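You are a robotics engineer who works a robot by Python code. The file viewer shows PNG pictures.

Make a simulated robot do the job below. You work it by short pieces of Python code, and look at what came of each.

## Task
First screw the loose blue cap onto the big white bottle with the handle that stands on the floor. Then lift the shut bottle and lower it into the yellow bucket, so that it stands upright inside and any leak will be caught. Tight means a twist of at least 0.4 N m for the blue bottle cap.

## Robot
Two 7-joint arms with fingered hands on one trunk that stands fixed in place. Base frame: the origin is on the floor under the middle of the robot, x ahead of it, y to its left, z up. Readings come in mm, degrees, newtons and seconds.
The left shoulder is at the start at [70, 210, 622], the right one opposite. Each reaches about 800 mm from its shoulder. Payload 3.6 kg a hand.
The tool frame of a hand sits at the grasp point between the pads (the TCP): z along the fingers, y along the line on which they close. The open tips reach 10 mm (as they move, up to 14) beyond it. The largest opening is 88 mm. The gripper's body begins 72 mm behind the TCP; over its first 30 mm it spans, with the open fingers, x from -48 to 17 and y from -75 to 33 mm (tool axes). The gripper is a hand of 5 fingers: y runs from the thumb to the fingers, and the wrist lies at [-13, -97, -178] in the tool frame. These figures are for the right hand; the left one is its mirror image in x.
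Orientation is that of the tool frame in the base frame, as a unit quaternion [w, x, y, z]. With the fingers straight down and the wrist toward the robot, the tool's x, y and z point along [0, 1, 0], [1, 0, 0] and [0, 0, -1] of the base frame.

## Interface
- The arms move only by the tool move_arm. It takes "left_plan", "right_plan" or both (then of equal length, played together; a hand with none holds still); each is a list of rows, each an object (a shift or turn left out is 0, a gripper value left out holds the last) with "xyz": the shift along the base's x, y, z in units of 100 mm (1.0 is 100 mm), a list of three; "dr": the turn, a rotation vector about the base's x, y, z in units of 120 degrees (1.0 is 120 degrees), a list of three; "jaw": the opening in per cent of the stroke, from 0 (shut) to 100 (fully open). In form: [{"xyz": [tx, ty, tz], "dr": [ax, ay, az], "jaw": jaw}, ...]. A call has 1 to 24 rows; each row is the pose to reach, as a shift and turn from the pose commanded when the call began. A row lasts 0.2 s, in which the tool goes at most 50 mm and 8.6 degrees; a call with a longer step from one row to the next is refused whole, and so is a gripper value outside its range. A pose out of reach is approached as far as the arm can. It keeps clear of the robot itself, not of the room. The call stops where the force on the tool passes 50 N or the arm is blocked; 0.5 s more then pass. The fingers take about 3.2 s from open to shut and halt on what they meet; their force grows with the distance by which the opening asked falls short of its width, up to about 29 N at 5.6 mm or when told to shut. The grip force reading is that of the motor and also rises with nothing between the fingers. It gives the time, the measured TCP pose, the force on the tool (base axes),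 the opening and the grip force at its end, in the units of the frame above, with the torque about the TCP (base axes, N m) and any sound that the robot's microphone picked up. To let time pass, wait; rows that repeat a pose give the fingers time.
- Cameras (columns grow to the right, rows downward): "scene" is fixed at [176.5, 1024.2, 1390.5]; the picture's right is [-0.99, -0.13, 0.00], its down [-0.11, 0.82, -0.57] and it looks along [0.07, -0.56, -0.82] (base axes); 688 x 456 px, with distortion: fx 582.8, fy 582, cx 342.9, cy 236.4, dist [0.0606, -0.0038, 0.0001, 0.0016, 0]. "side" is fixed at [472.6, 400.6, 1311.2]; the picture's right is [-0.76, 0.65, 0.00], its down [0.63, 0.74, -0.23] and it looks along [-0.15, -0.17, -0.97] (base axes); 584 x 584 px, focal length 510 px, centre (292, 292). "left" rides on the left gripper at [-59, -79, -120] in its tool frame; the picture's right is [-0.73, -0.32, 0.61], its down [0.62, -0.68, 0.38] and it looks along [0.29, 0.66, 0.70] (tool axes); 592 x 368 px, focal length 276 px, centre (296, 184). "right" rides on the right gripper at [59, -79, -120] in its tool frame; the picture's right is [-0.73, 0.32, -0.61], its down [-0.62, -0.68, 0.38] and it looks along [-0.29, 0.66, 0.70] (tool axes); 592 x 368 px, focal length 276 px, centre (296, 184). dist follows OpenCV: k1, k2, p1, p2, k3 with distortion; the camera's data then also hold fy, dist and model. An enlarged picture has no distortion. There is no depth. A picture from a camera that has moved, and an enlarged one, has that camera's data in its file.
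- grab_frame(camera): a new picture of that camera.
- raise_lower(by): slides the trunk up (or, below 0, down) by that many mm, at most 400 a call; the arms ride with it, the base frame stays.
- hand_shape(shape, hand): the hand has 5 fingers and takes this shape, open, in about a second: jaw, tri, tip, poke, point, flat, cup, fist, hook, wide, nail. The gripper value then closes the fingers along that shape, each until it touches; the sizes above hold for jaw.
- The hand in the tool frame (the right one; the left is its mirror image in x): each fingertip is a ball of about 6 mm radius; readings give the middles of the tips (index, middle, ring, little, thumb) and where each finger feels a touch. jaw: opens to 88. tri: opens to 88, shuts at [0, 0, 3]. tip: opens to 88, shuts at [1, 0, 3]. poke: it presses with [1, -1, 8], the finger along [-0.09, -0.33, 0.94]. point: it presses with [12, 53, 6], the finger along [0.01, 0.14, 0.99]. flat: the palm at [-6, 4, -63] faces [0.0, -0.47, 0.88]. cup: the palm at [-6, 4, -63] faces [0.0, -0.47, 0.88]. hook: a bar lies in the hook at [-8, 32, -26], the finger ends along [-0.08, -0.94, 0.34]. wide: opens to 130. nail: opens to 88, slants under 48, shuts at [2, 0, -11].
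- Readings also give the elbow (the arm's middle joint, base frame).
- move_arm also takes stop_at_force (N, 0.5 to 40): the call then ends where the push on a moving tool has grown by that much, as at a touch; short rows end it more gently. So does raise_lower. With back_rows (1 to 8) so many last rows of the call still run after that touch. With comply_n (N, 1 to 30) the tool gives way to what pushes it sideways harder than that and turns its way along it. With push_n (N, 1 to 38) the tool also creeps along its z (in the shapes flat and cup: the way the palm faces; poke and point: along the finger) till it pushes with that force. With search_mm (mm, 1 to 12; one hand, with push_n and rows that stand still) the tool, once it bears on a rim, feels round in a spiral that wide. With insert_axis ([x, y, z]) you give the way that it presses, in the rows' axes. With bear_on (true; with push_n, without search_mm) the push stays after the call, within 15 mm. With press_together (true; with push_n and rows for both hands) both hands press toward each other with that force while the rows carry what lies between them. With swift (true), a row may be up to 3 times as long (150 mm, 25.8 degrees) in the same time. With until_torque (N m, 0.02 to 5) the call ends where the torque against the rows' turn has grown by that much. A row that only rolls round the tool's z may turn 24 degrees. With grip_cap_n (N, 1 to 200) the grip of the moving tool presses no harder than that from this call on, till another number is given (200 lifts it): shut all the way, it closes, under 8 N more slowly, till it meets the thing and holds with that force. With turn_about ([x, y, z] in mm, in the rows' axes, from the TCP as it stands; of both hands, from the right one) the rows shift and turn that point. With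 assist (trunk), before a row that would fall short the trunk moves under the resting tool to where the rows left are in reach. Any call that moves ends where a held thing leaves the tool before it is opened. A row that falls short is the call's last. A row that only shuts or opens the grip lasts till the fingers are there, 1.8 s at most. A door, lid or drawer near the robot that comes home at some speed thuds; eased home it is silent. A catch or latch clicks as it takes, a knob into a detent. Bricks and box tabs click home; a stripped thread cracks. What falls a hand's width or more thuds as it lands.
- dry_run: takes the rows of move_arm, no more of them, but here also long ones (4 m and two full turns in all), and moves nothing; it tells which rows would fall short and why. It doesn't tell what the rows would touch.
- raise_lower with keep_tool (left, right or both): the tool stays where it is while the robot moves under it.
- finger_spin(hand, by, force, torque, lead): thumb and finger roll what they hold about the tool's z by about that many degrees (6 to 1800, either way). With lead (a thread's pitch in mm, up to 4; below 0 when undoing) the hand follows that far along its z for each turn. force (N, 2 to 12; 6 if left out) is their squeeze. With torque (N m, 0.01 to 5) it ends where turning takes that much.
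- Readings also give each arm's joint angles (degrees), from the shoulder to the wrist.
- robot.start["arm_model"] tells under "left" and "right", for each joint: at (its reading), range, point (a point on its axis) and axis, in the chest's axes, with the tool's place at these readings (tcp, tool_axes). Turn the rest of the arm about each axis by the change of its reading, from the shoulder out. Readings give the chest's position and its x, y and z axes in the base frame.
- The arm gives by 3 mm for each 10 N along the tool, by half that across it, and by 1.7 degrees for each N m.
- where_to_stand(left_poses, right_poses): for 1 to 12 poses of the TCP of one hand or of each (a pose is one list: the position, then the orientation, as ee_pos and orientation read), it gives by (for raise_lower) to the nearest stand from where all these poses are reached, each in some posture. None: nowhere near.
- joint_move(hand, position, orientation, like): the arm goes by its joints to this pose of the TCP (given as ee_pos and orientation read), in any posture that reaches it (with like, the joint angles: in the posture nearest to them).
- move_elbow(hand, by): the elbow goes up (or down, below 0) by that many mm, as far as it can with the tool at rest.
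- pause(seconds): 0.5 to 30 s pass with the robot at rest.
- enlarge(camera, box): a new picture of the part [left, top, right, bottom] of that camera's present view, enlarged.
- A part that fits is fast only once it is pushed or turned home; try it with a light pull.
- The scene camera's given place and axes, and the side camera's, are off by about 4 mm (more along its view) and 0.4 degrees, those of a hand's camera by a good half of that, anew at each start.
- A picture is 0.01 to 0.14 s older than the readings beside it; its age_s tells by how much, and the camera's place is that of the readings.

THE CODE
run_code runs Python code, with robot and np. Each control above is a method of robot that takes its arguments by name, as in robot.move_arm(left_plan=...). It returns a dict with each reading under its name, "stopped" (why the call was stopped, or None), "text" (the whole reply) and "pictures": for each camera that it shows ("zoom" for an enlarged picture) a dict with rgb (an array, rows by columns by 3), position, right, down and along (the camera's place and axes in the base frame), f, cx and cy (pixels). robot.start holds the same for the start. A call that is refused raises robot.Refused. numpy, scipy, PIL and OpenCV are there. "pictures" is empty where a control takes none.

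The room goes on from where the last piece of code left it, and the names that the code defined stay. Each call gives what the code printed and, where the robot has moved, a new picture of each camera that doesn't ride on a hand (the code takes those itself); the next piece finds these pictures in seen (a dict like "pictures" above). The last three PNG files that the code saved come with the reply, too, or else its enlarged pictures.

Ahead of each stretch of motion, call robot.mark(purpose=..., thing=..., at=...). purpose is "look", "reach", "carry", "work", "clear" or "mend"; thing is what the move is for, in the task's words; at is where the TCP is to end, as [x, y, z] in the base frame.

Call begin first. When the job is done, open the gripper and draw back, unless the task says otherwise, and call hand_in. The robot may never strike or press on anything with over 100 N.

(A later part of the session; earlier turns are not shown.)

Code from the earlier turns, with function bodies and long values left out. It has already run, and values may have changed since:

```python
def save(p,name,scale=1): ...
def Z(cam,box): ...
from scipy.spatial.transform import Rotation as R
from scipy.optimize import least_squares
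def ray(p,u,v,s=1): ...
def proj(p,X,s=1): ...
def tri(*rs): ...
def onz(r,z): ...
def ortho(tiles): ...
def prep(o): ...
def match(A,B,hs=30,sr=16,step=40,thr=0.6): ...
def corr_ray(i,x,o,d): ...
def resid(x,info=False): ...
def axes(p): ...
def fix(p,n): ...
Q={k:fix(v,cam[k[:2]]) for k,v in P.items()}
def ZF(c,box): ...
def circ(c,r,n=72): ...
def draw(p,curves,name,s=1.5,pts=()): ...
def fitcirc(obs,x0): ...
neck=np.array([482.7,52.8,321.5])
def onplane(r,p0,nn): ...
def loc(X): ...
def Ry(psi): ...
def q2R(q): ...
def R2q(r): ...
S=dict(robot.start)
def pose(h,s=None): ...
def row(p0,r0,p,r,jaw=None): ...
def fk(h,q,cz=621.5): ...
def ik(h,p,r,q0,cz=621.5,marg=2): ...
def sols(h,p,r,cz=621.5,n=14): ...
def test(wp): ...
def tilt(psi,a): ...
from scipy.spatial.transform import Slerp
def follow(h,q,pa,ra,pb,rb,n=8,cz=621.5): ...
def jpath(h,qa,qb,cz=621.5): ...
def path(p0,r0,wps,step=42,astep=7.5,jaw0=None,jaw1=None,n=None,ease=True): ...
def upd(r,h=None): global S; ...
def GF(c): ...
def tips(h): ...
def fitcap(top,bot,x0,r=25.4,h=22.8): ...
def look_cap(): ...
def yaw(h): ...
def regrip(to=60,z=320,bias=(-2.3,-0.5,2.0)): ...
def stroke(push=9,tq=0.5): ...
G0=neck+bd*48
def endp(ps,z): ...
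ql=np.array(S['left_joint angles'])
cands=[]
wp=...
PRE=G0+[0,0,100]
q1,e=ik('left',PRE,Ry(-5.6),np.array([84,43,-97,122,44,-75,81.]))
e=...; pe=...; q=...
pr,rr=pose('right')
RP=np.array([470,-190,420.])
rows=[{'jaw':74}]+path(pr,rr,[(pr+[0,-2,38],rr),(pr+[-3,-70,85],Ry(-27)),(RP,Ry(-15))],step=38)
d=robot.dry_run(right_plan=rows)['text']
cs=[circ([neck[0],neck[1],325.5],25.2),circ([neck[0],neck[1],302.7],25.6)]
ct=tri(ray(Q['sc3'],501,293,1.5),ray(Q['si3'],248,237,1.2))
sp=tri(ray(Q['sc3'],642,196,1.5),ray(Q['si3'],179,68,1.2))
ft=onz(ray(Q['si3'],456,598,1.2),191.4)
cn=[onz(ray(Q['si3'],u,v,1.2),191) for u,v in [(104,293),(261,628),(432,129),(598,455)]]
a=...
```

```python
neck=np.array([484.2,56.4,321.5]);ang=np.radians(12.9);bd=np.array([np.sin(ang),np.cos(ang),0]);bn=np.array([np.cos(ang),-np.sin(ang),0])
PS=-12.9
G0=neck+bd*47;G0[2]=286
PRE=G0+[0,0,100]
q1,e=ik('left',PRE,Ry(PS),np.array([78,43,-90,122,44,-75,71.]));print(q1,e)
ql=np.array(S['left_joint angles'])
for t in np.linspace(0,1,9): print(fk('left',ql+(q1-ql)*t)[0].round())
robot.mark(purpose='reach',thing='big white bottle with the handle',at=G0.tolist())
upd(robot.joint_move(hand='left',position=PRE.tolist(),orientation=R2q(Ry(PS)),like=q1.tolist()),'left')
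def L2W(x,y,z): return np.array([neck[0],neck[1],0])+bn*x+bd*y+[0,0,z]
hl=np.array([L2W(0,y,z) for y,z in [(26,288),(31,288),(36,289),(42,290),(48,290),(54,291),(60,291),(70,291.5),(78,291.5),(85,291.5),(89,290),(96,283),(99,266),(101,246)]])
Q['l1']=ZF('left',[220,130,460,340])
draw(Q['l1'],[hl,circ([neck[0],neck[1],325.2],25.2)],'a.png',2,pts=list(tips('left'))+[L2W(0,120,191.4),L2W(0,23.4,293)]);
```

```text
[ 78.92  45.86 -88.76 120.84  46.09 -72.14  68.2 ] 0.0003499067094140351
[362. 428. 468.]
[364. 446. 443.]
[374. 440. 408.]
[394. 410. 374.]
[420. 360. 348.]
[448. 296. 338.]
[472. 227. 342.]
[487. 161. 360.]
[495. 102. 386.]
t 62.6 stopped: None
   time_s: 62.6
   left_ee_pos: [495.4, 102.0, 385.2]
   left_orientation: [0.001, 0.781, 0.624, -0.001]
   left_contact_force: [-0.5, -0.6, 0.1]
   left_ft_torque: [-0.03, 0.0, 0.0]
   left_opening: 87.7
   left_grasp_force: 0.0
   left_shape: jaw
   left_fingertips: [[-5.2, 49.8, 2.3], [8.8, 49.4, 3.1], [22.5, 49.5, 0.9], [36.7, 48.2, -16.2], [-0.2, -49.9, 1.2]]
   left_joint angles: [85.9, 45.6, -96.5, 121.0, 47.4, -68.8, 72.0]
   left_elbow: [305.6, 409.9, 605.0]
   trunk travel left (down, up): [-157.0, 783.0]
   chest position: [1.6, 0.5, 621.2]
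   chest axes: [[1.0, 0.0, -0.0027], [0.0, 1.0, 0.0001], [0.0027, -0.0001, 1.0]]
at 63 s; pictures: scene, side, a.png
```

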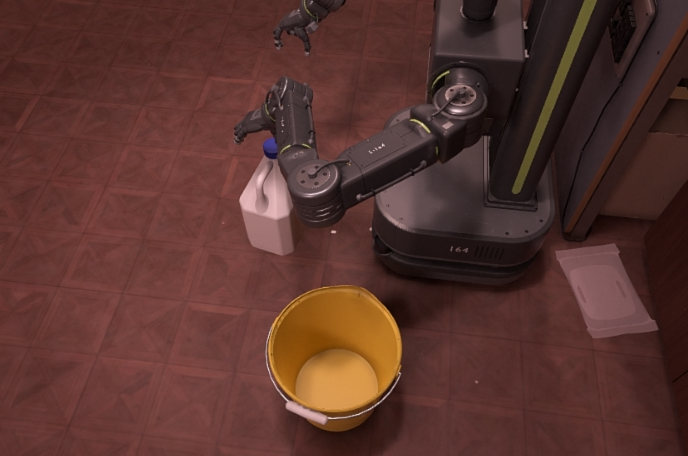

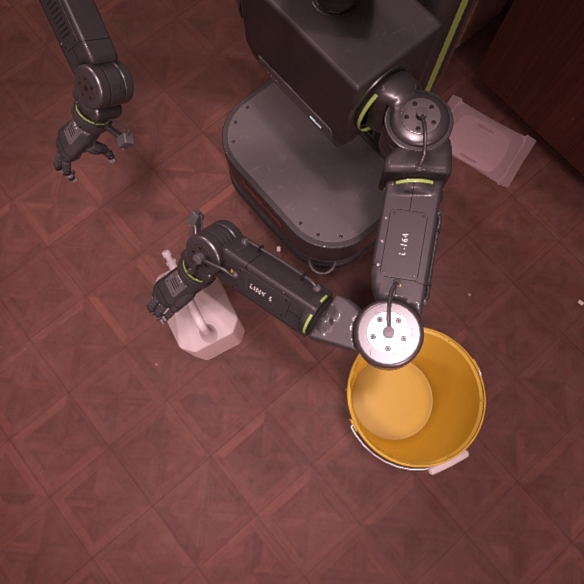

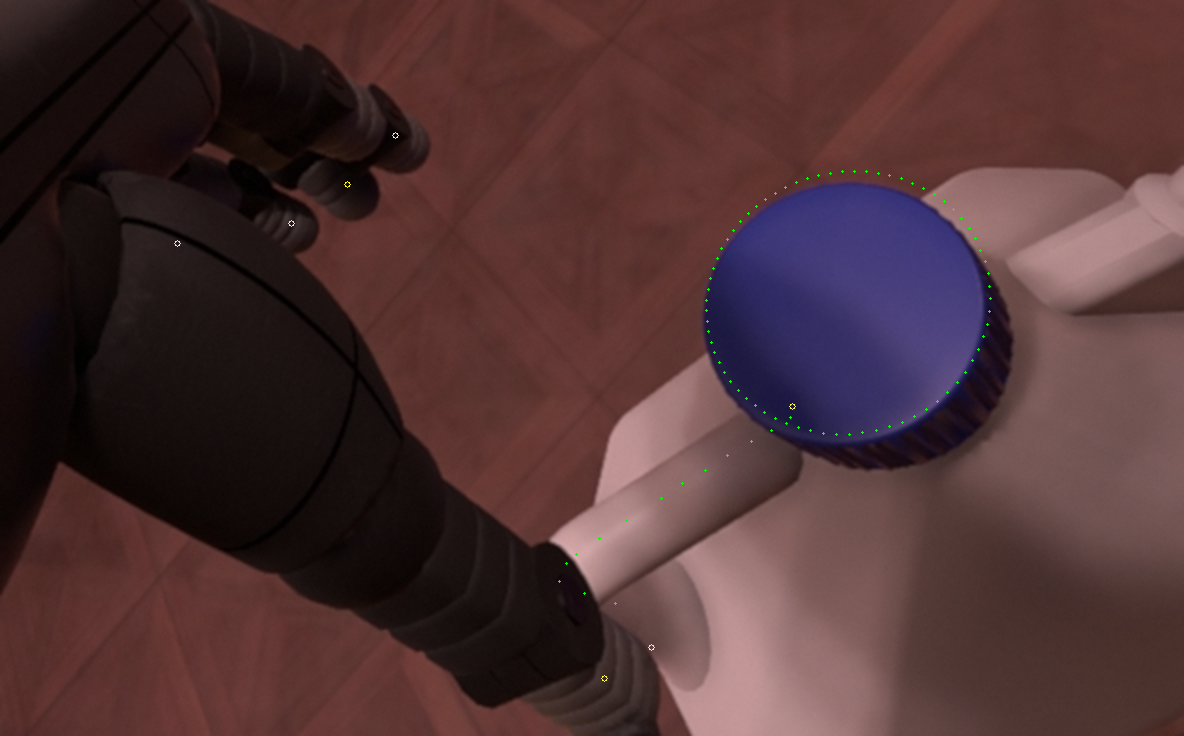

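```python
pl,rl=pose('left')
tg=G0+[-0.8,0.3,0.5]
rows=[row(pl,rl,pl+(tg-pl)*t,Ry(PS),jaw=j) for t,j in zip([.1,.28,.48,.66,.8,.9,.96,1],[93,86,79,72,65,58,52,46])]
d=robot.dry_run(left_plan=rows)['text'];print(d)
assert d.startswith('every')
r=upd(robot.move_arm(left_plan=rows),'left')
if r['stopped'] is None and np.linalg.norm(r['left_contact_force'])<3:
    upd(robot.move_arm(left_plan=[{'jaw':0}]),'left')
def look_h():
    Q['l1']=ZF('left',[220,130,460,340]);Q['sc3']=ZF('scene',[215,110,335,260]);Q['si3']=ZF('side',[135,240,255,370])
    pts=[L2W(0,120,191.4),L2W(0,23.4,293)]+[L2W(x,y,z) for z in (16,191) for x,y in [(70,96),(47,119),(-45,120),(-69,97),(-70,-50),(-46,-74),(46,-74),(70,-50)]]
    draw(Q['l1'],[hl,circ([neck[0],neck[1],325.2],25.2)],'a.png',2,pts=list(tips('left')))
    draw(Q['sc3'],[hl],'b.png',2,pts=pts);draw(Q['si3'],[hl],'c.png',1.2,pts=pts)
look_h()
```

```text
every row is in reach
left fingertips at the last pose, as now bent (base frame): [[540.0, 87.0, 285.0], [544.0, 100.0, 284.0], [547.0, 114.0, 287.0], [548.0, 127.0, 303.0], [444.0, 114.0, 286.0]]
t 65.2 stopped: None
   time_s: 65.2
   left_ee_pos: [493.2, 102.6, 287.3]
   left_orientation: [0.0, 0.784, 0.621, 0.0]
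   left_contact_force: [-0.4, 0.8, -0.1]
   left_ft_torque: [-0.01, 0.0, -0.01]
   left_opening: 40.0
   left_grasp_force: 0.0
   left_shape: jaw
   left_fingertips: [[-5.0, 26.0, 2.8], [9.5, 27.3, 4.2], [23.6, 26.6, 0.5], [36.2, 29.1, -10.0], [-0.2, -25.4, 2.0]]
   left_joint angles: [74.8, 43.1, -101.9, 114.4, 32.7, -61.2, 76.4]
   left_elbow: [304.1, 399.3, 548.1]
   left joints allow a turn about the tool's z of: [40.0, -130.0]
   trunk travel left (down, up): [-157.0, 783.0]
   chest position: [1.6, 0.5, 621.0]
   chest axes: [[1.0, 0.0, -0.0027], [0.0, 1.0, 0.0001], [0.0027, -0.0001, 1.0]]
t 67.1 stopped: None
   time_s: 67.1
   left_ee_pos: [494.6, 103.2, 287.6]
   left_orientation: [-0.001, 0.785, 0.619, 0.001]
   left_contact_force: [3.4, 1.4, -0.3]
   left_mean force: [2.16, 0.06, 0.08]
   left_ft_torque: [0.04, 0.0, -0.13]
   left_opening: 10.2
   left_grasp_force: 29.1
   left_shape: jaw
   left_fingertips: [[-4.7, 11.6, 2.4], [6.4, 12.5, 3.1], [22.4, 11.3, -0.1], [35.4, 7.9, -9.9], [-0.9, -12.6, 2.1]]
   left_touch: [[-6.5, 9.4, 3.8], [6.6, 7.3, 3.6], [23.5, 8.3, 0.3], [34.8, 5.9, -8.5], [-1.1, -10.7, 3.0]]
   left_joint angles: [74.9, 43.2, -101.9, 114.4, 32.8, -61.1, 76.2]
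   left_elbow: [301.2, 399.5, 553.5]
   left joints allow a turn about the tool's z of: [40.0, -130.0]
   trunk travel left (down, up): [-157.0, 783.0]
   chest position: [1.8, 0.6, 621.0]
   chest axes: [[1.0, 0.0001, -0.0029], [-0.0001, 1.0, 0.0], [0.0029, 0.0, 1.0]]
at 67 s; pictures: scene, side, a.png, b.png, c.png
```

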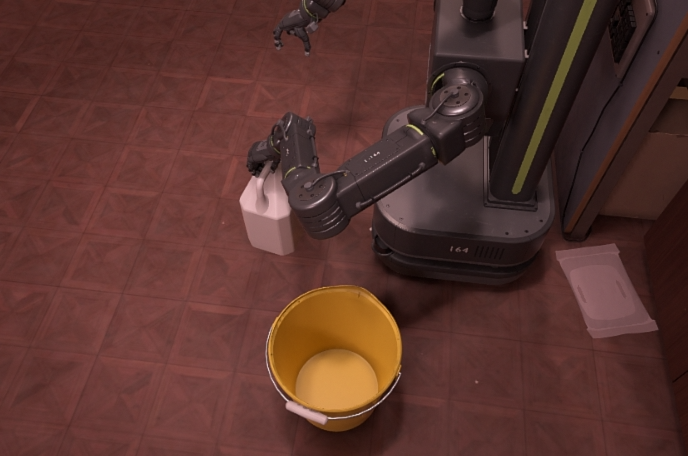

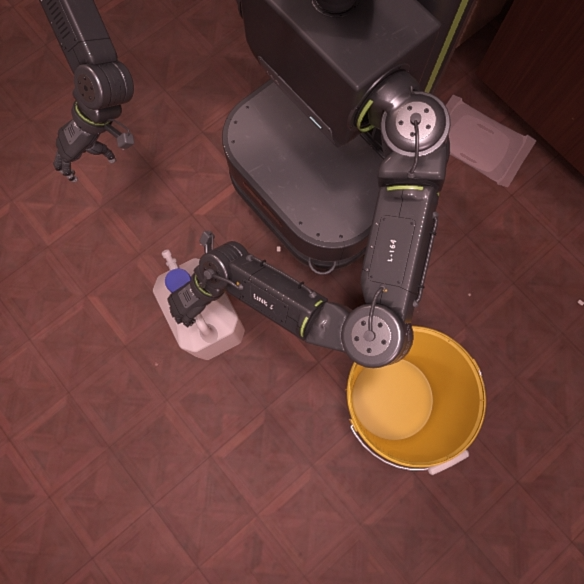

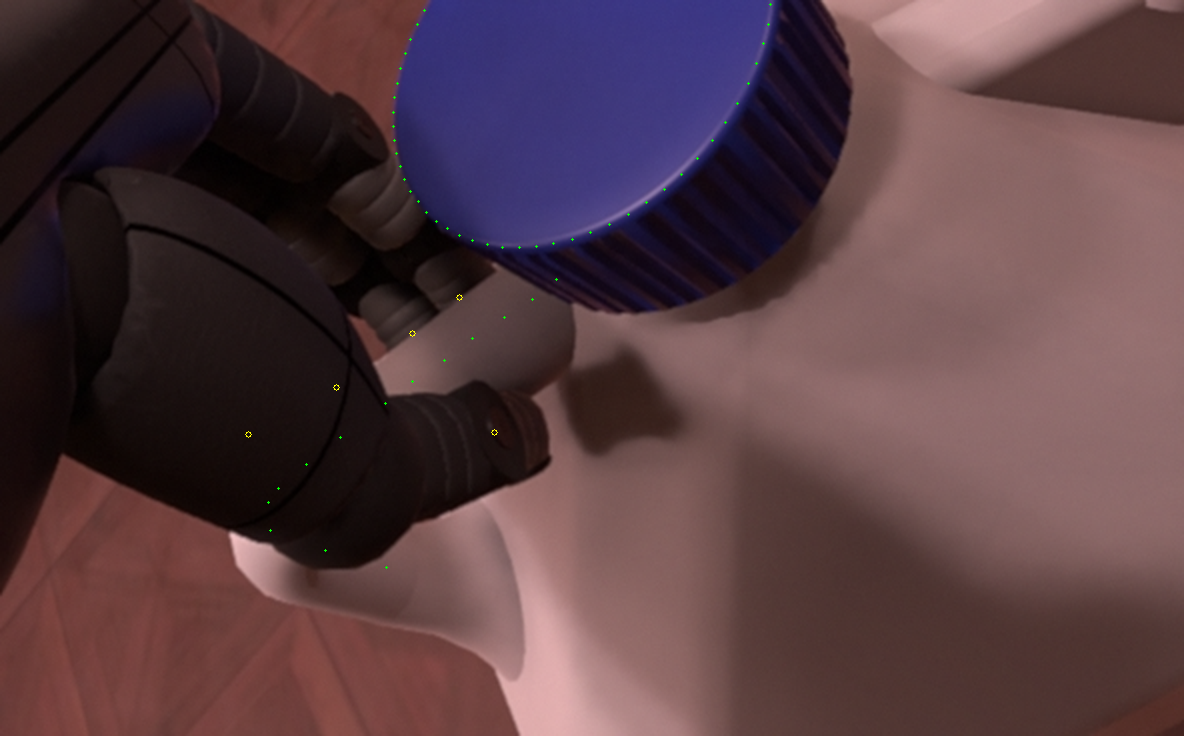

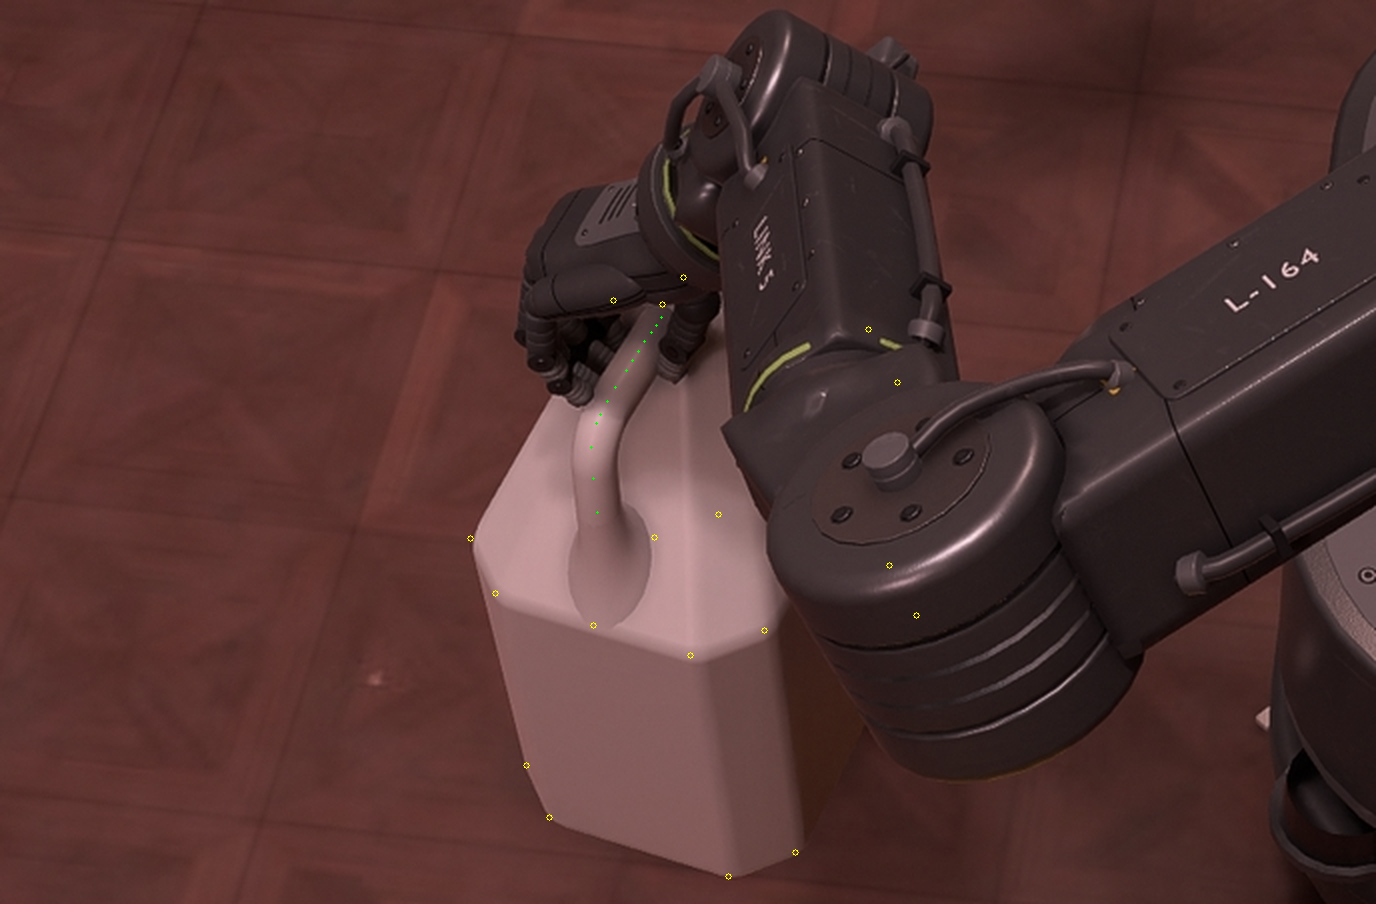

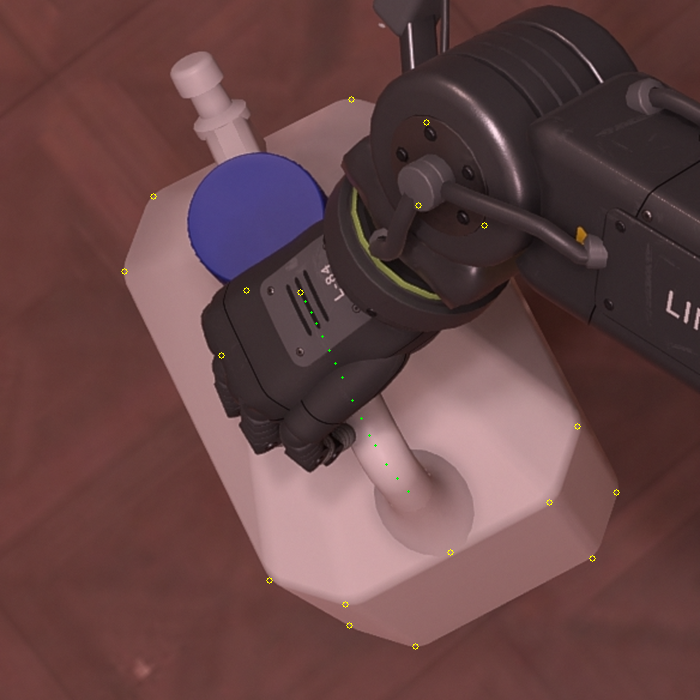

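```python
pg,rg_=pose('left')
BC0=L2W(0,23,0)   # middle of the bottle's bottom
robot.mark(purpose='carry',thing='big white bottle with the handle',at=[255,557,293])
rows=[{'xyz':[0,0,z/100]} for z in (2,5,9,14,20,25)]
upd(robot.move_arm(left_plan=rows),'left')
def look_b(box_sc,box_si,tiltv=(0,0,0),sh=(0,0,0)):
    p,r=pose('left');D=R.from_rotvec(np.radians(tiltv))*r*rg_.inv()
    T=lambda X: D.apply(np.array(X)-pg)+p+sh
    Q['l1']=ZF('left',[220,130,460,340]);Q['sc3']=ZF('scene',box_sc);Q['si3']=ZF('side',box_si)
    pts=T([L2W(0,120,191.4),L2W(0,23.4,293),L2W(0,-84.7,277.8)]+[L2W(x,y,z) for z in (16,191) for x,y in [(70,96),(47,119),(-45,120),(-69,97),(-70,-50),(-46,-74),(46,-74),(70,-50)]])
    cs=[T(hl),T(circ([neck[0],neck[1],325.2],25.2))]
    draw(Q['l1'],cs,'a.png',2,pts=list(tips('left')))
    draw(Q['sc3'],cs,'b.png',2,pts=pts);draw(Q['si3'],cs,'c.png',1.2,pts=pts)
look_b([215,110,335,260],[135,240,255,370])
```

```text
t 69.7 stopped: stopped in row 6 (left hand): the held thing left the tool; the commanded pose is now the measured one
   time_s: 69.7
   left_ee_pos: [498.6, 104.6, 318.6]
   left_orientation: [0.004, 0.783, 0.622, 0.004]
   left_contact_force: [1.0, 5.5, -0.5]
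   left_ft_torque: [0.01, 0.0, 0.01]
   left_opening: 0.0
   left_grasp_force: 29.2
   left_shape: jaw
   left_fingertips: [[-5.1, 4.8, 3.1], [9.3, -2.5, -0.8], [21.6, 4.9, -1.9], [35.5, 6.2, -10.8], [0.9, 5.1, -3.1]]
   left_touch: [[-11.1, 10.9, -8.7], -, -, -, -]
   left_joint angles: [78.5, 44.4, -100.7, 116.9, 36.4, -63.1, 75.2]
   left_elbow: [301.8, 404.0, 565.6]
   left joints allow a turn about the tool's z of: [40.0, -130.0]
   trunk travel left (down, up): [-158.0, 782.0]
   chest position: [1.7, 0.7, 621.0]
   chest axes: [[1.0, 0.0, -0.0029], [0.0, 1.0, -0.0002], [0.0029, 0.0002, 1.0]]
   stopped in row 6 (left hand): the held thing left the tool; the commanded pose is now the measured one
at 70 s; pictures: scene, side, a.png, b.png, c.png
```

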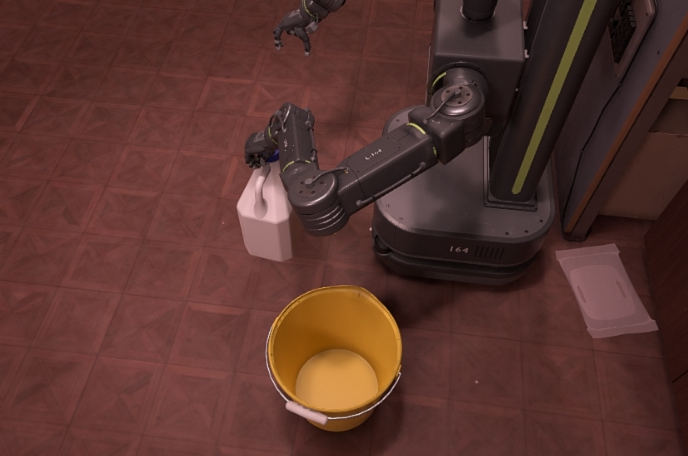

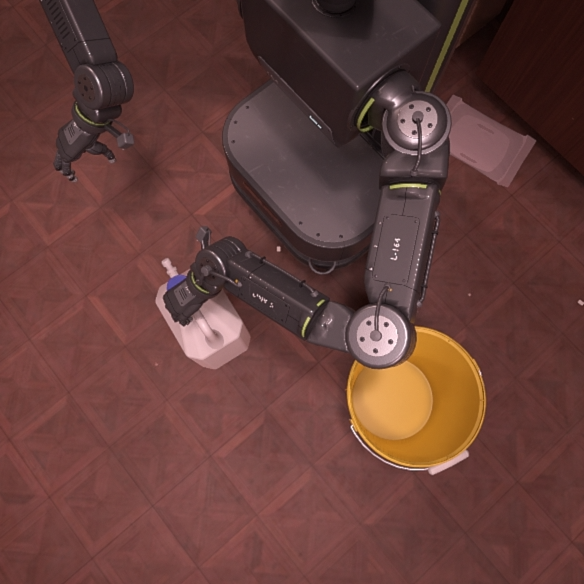

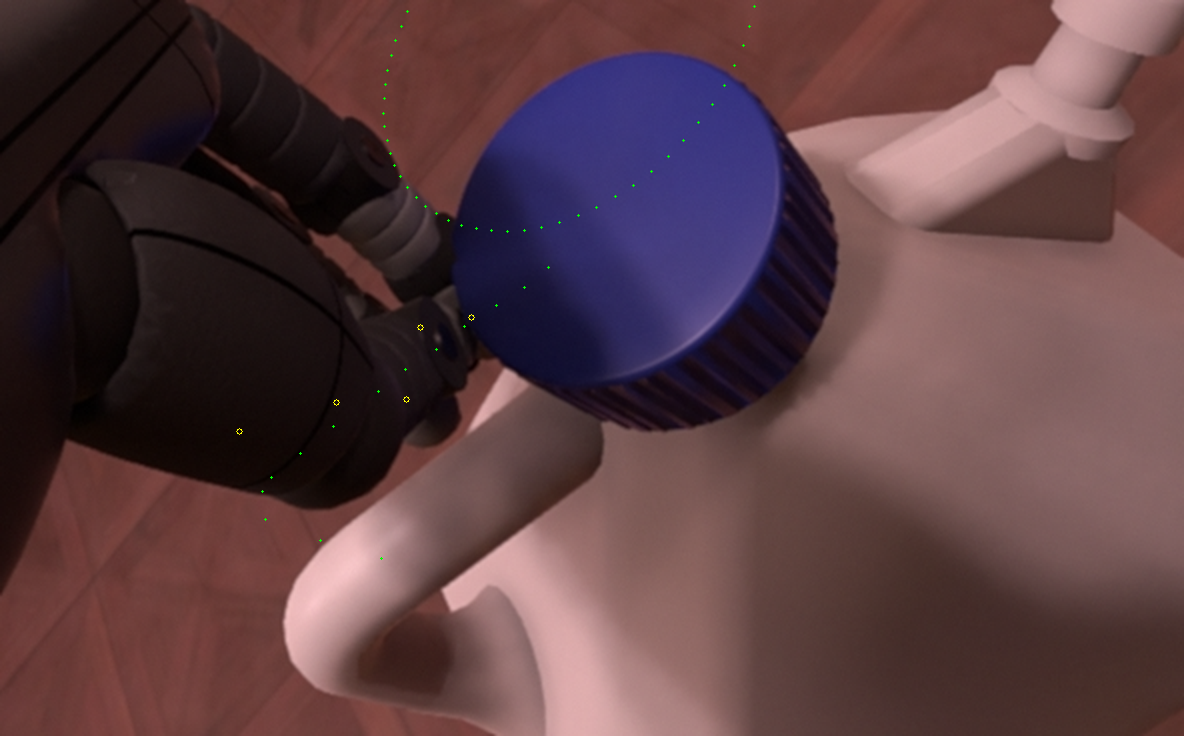

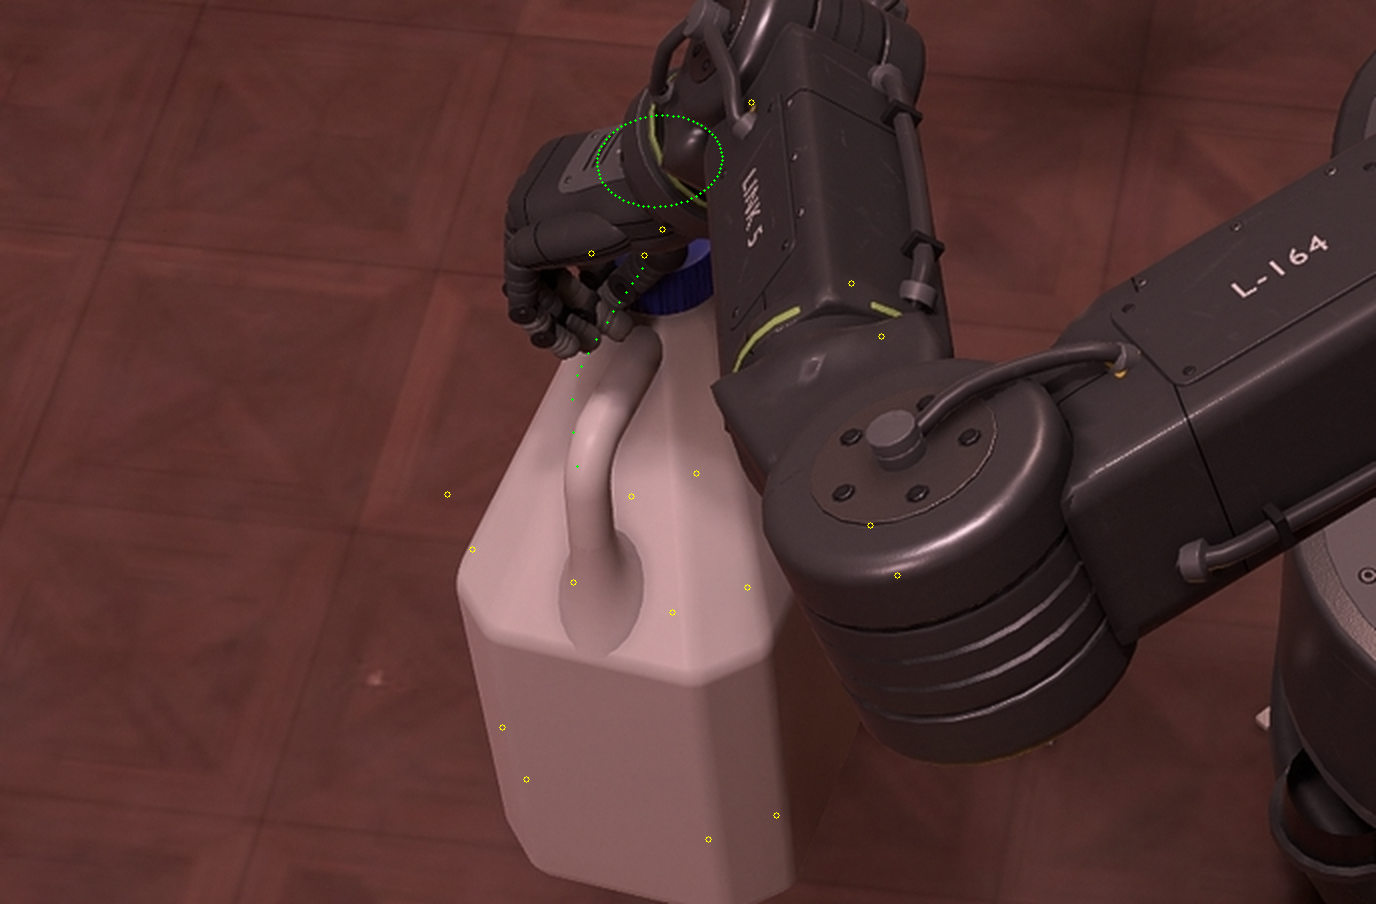

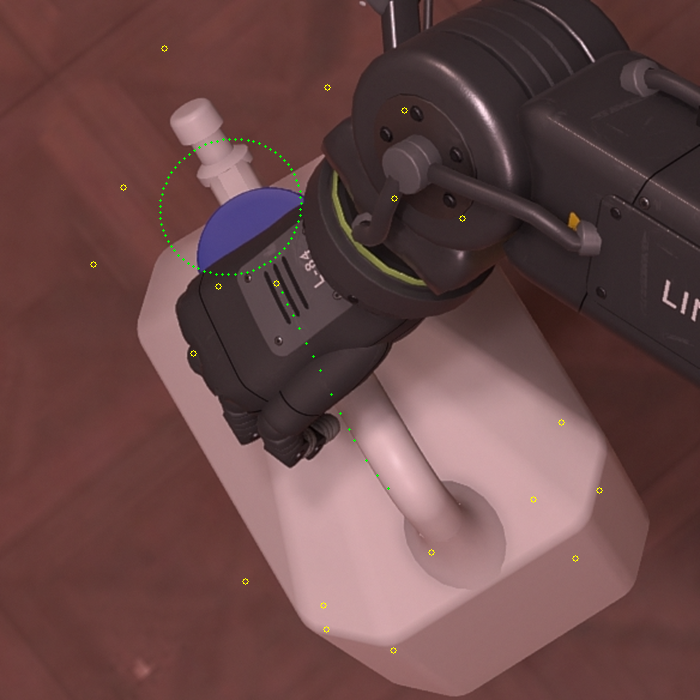

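```python
Q['l1']=ZF('left',[230,100,592,368]);Q['sc3']=ZF('scene',[215,130,315,270]);Q['si3']=ZF('side',[140,250,260,375])
save(Q['l1'],'a.png',2);save(Q['sc3'],'b.png',2);save(Q['si3'],'c.png',1.5)
```

```text
at 70 s; pictures: a.png, b.png, c.png
```

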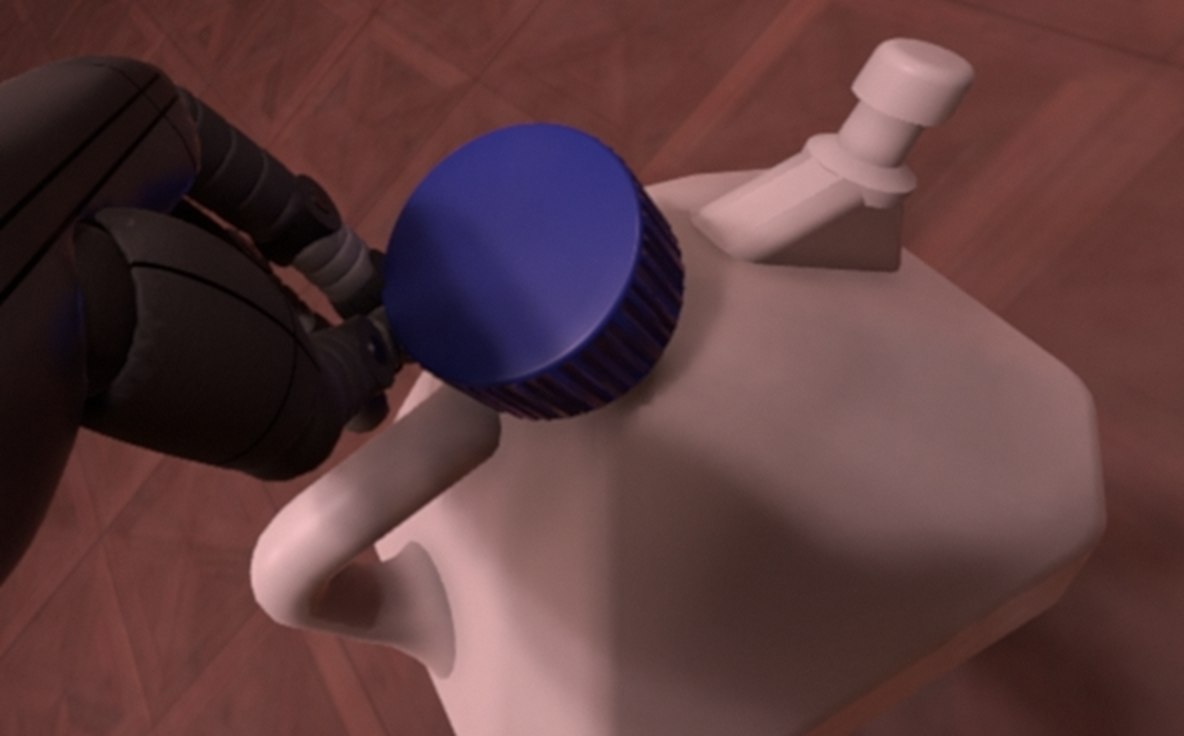

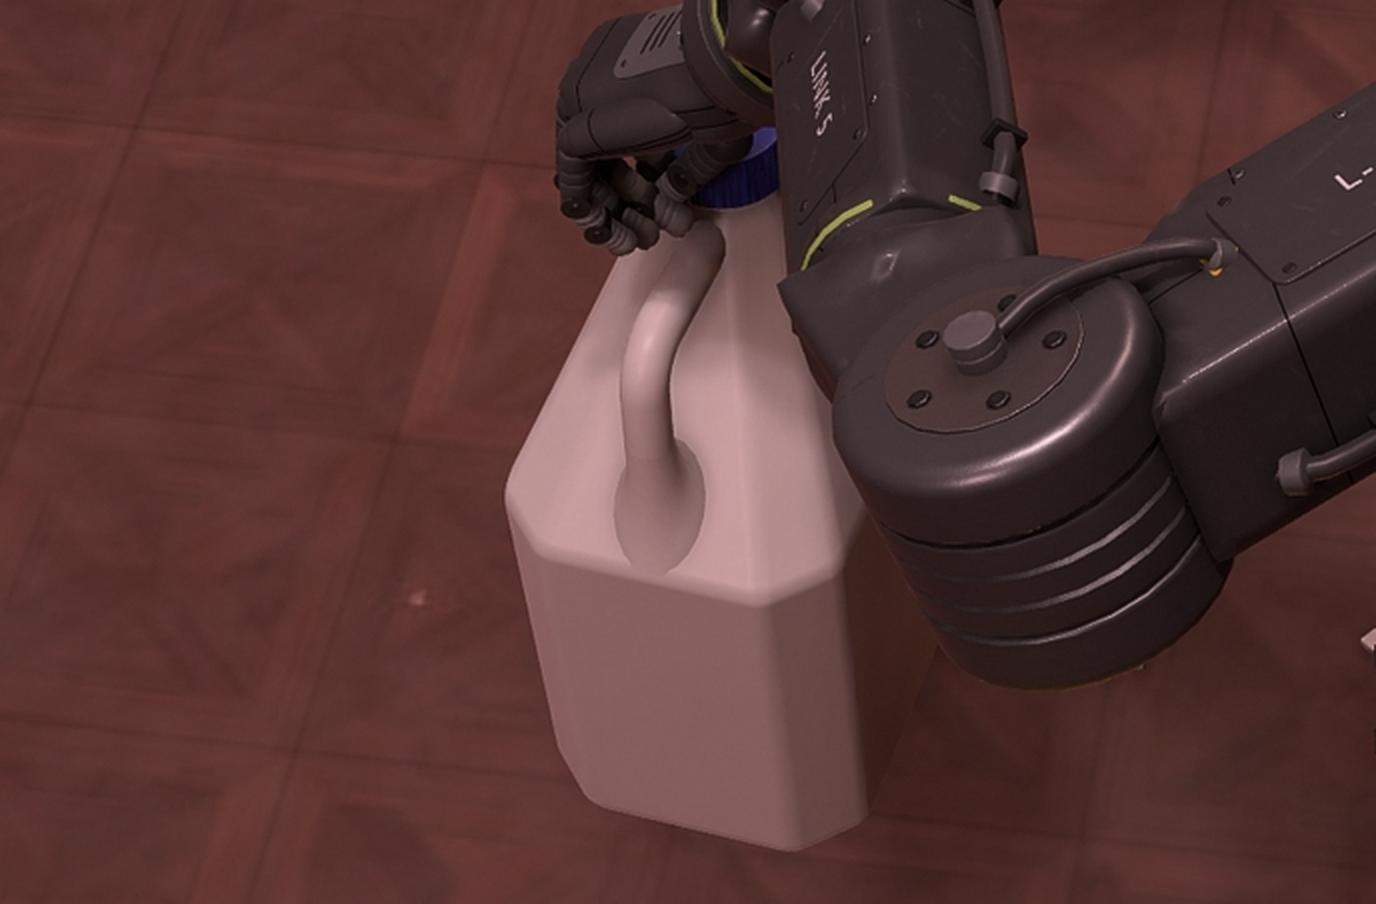

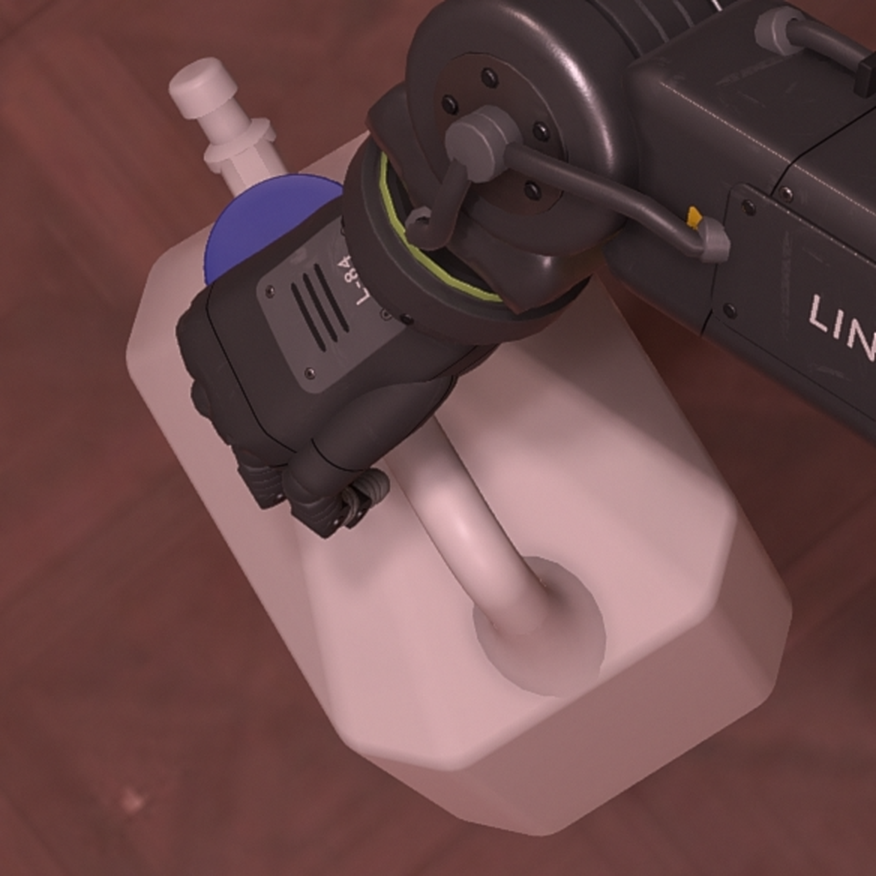

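```python
MP={'foot':(0.5,120,191.4),'spout':(0,-84.7,278.5),'b1':(71,96.5,15),'b2':(47.5,119.5,17),'b3':(-45.5,120.3,16.7),'b4':(-69,96.7,16.5),'s1':(71,95,190),'s8':(70.1,-50,193),'cap':(0,0,325.2)}
def fitpose(obs,x0):
    def f(x):
        Rb=R.from_euler('ZXY',x[3:6],degrees=True)
        e=[]
        for k,(o,d) in obs:
            X=Rb.apply(MP[k] if isinstance(k,str) else k)+x[:3];v=X-o;e.append(v-d*(v@d))
        return np.concatenate(e)
    s=least_squares(f,x0);return s.x,np.linalg.norm(s.fun.reshape(-1,3),axis=1)
sc=lambda u,v,s=2:ray(Q['sc3'],u,v,s); si=lambda u,v,s=1.5:ray(Q['si3'],u,v,s); lc=lambda u,v,s=2:ray(Q['l1'],u,v,s)
obs=[('foot',sc(653,574)),('foot',si(578,690)),('spout',si(194,71)),('spout',lc(925,53)),('b1',sc(557,746)),('b2',sc(594,803)),('b3',sc(794,851)),('b4',sc(866,818)),('b1',si(462,821)),('b2',si(547,835)),('b3',si(773,694)),('b4',si(792,605)),('s1',sc(505,490)),('s1',si(343,745)),('s8',si(126,368)),('cap',lc(513,256))]
xb,e=fitpose(obs,[484,75,0,-10,0,0]);print(xb,e)
Rb=R.from_euler('ZXY',xb[3:6],degrees=True)
print(Rb.apply([[0,0,325],[0,-60,0],[0,106,0]])+xb[:3])
```

```text
[491.59  83.9    1.32  -7.49   2.6   -0.23] [0.63 2.25 0.8  0.17 2.28 1.48 0.41 1.05 1.55 0.12 1.34 0.73 1.1  2.08 2.24 3.29]
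[[488.37  69.43 325.98]
 [483.78  24.47  -1.41]
 [505.39 188.88   6.13]]
at 70 s; pictures: none, as the robot has not moved
```

```python
neck=np.array([491.6,84,321.5]);ang=np.radians(7.5);bd=np.array([np.sin(ang),np.cos(ang),0]);bn=np.array([np.cos(ang),-np.sin(ang),0]);PS=-7.5
pl,rl=pose('left')
tg=L2W(0,63,324)
robot.mark(purpose='mend',thing='big white bottle with the handle',at=tg.tolist())
rows=[row(pl,rl,pl+bd*s,rl) for s in (2,5,8,11,14,17,21)]
pm=pl+bd*21;sl=Slerp([0,1],R.concatenate([rl,Ry(PS)]))
rows+=[row(pl,rl,pm+(tg-pm)*t,sl(t)) for t in (.35,.75,1)]
r=upd(robot.move_arm(left_plan=rows),'left')
if r['stopped'] is None and np.linalg.norm(r['left_contact_force'])<2.5:
    upd(robot.hand_shape(shape='tri',hand='left'),'left')
Q['l1']=ZF('left',[230,100,592,368]);Q['sc3']=ZF('scene',[215,130,315,270]);Q['si3']=ZF('side',[140,250,260,375])
def show_static():
    pts=[L2W(*v) for v in MP.values()]
    HL=[(26,288),(31,288),(36,289),(42,290),(48,290),(54,291),(60,291),(70,291.5),(78,291.5),(85,291.5),(89,290),(96,283),(99,266),(101,246)]
    cs=[np.array([L2W(0,*v) for v in HL]),circ([neck[0],neck[1],325.2],25.2)]
    draw(Q['l1'],cs,'a.png',2,pts=pts);draw(Q['sc3'],cs,'b.png',2,pts=pts);draw(Q['si3'],cs,'c.png',1.5,pts=pts)
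show_static()
```

```text
t 72.5 stopped: None
   time_s: 72.5
   left_ee_pos: [497.7, 146.3, 321.3]
   left_orientation: [0.0, 0.753, 0.658, 0.0]
   left_contact_force: [-0.2, -0.3, -0.6]
   left_ft_torque: [-0.05, -0.03, 0.06]
   left_opening: 0.0
   left_grasp_force: 0.0
   left_shape: jaw
   left_fingertips: [[-5.5, 2.4, 4.0], [10.0, 2.1, 4.0], [23.3, 3.3, 0.3], [35.7, 4.1, -10.9], [1.0, -8.8, 2.2]]
   left_joint angles: [78.3, 50.3, -99.8, 118.6, 37.4, -63.8, 75.7]
   left_elbow: [283.1, 428.4, 572.6]
   left joints allow a turn about the tool's z of: [150.0, -120.0]
   trunk travel left (down, up): [-158.0, 782.0]
   chest position: [1.6, 0.6, 621.2]
   chest axes: [[1.0, 0.0, -0.0027], [0.0, 1.0, 0.0], [0.0027, 0.0, 1.0]]
t 73.4 stopped: None
   time_s: 73.4
   left_ee_pos: [497.7, 146.2, 321.2]
   left_orientation: [0.0, 0.753, 0.658, 0.0]
   left_contact_force: [0.1, -0.5, 0.0]
   left_ft_torque: [0.02, -0.02, -0.01]
   left_opening: 82.7
   left_grasp_force: 0.0
   left_shape: tri
   left_fingertips: [[-6.9, 44.9, 3.3], [6.8, 45.4, 5.5], [21.5, -8.3, -43.8], [29.7, -8.0, -48.4], [-0.2, -48.5, 1.7]]
   left_joint angles: [78.3, 50.3, -99.8, 118.5, 37.4, -63.9, 75.7]
   left_elbow: [283.8, 426.5, 573.2]
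   trunk travel left (down, up): [-158.0, 782.0]
   chest position: [1.6, 0.6, 621.2]
   chest axes: [[1.0, 0.0, -0.0026], [0.0, 1.0, 0.0], [0.0026, 0.0, 1.0]]
at 73 s; pictures: scene, side, a.png, b.png, c.png
```

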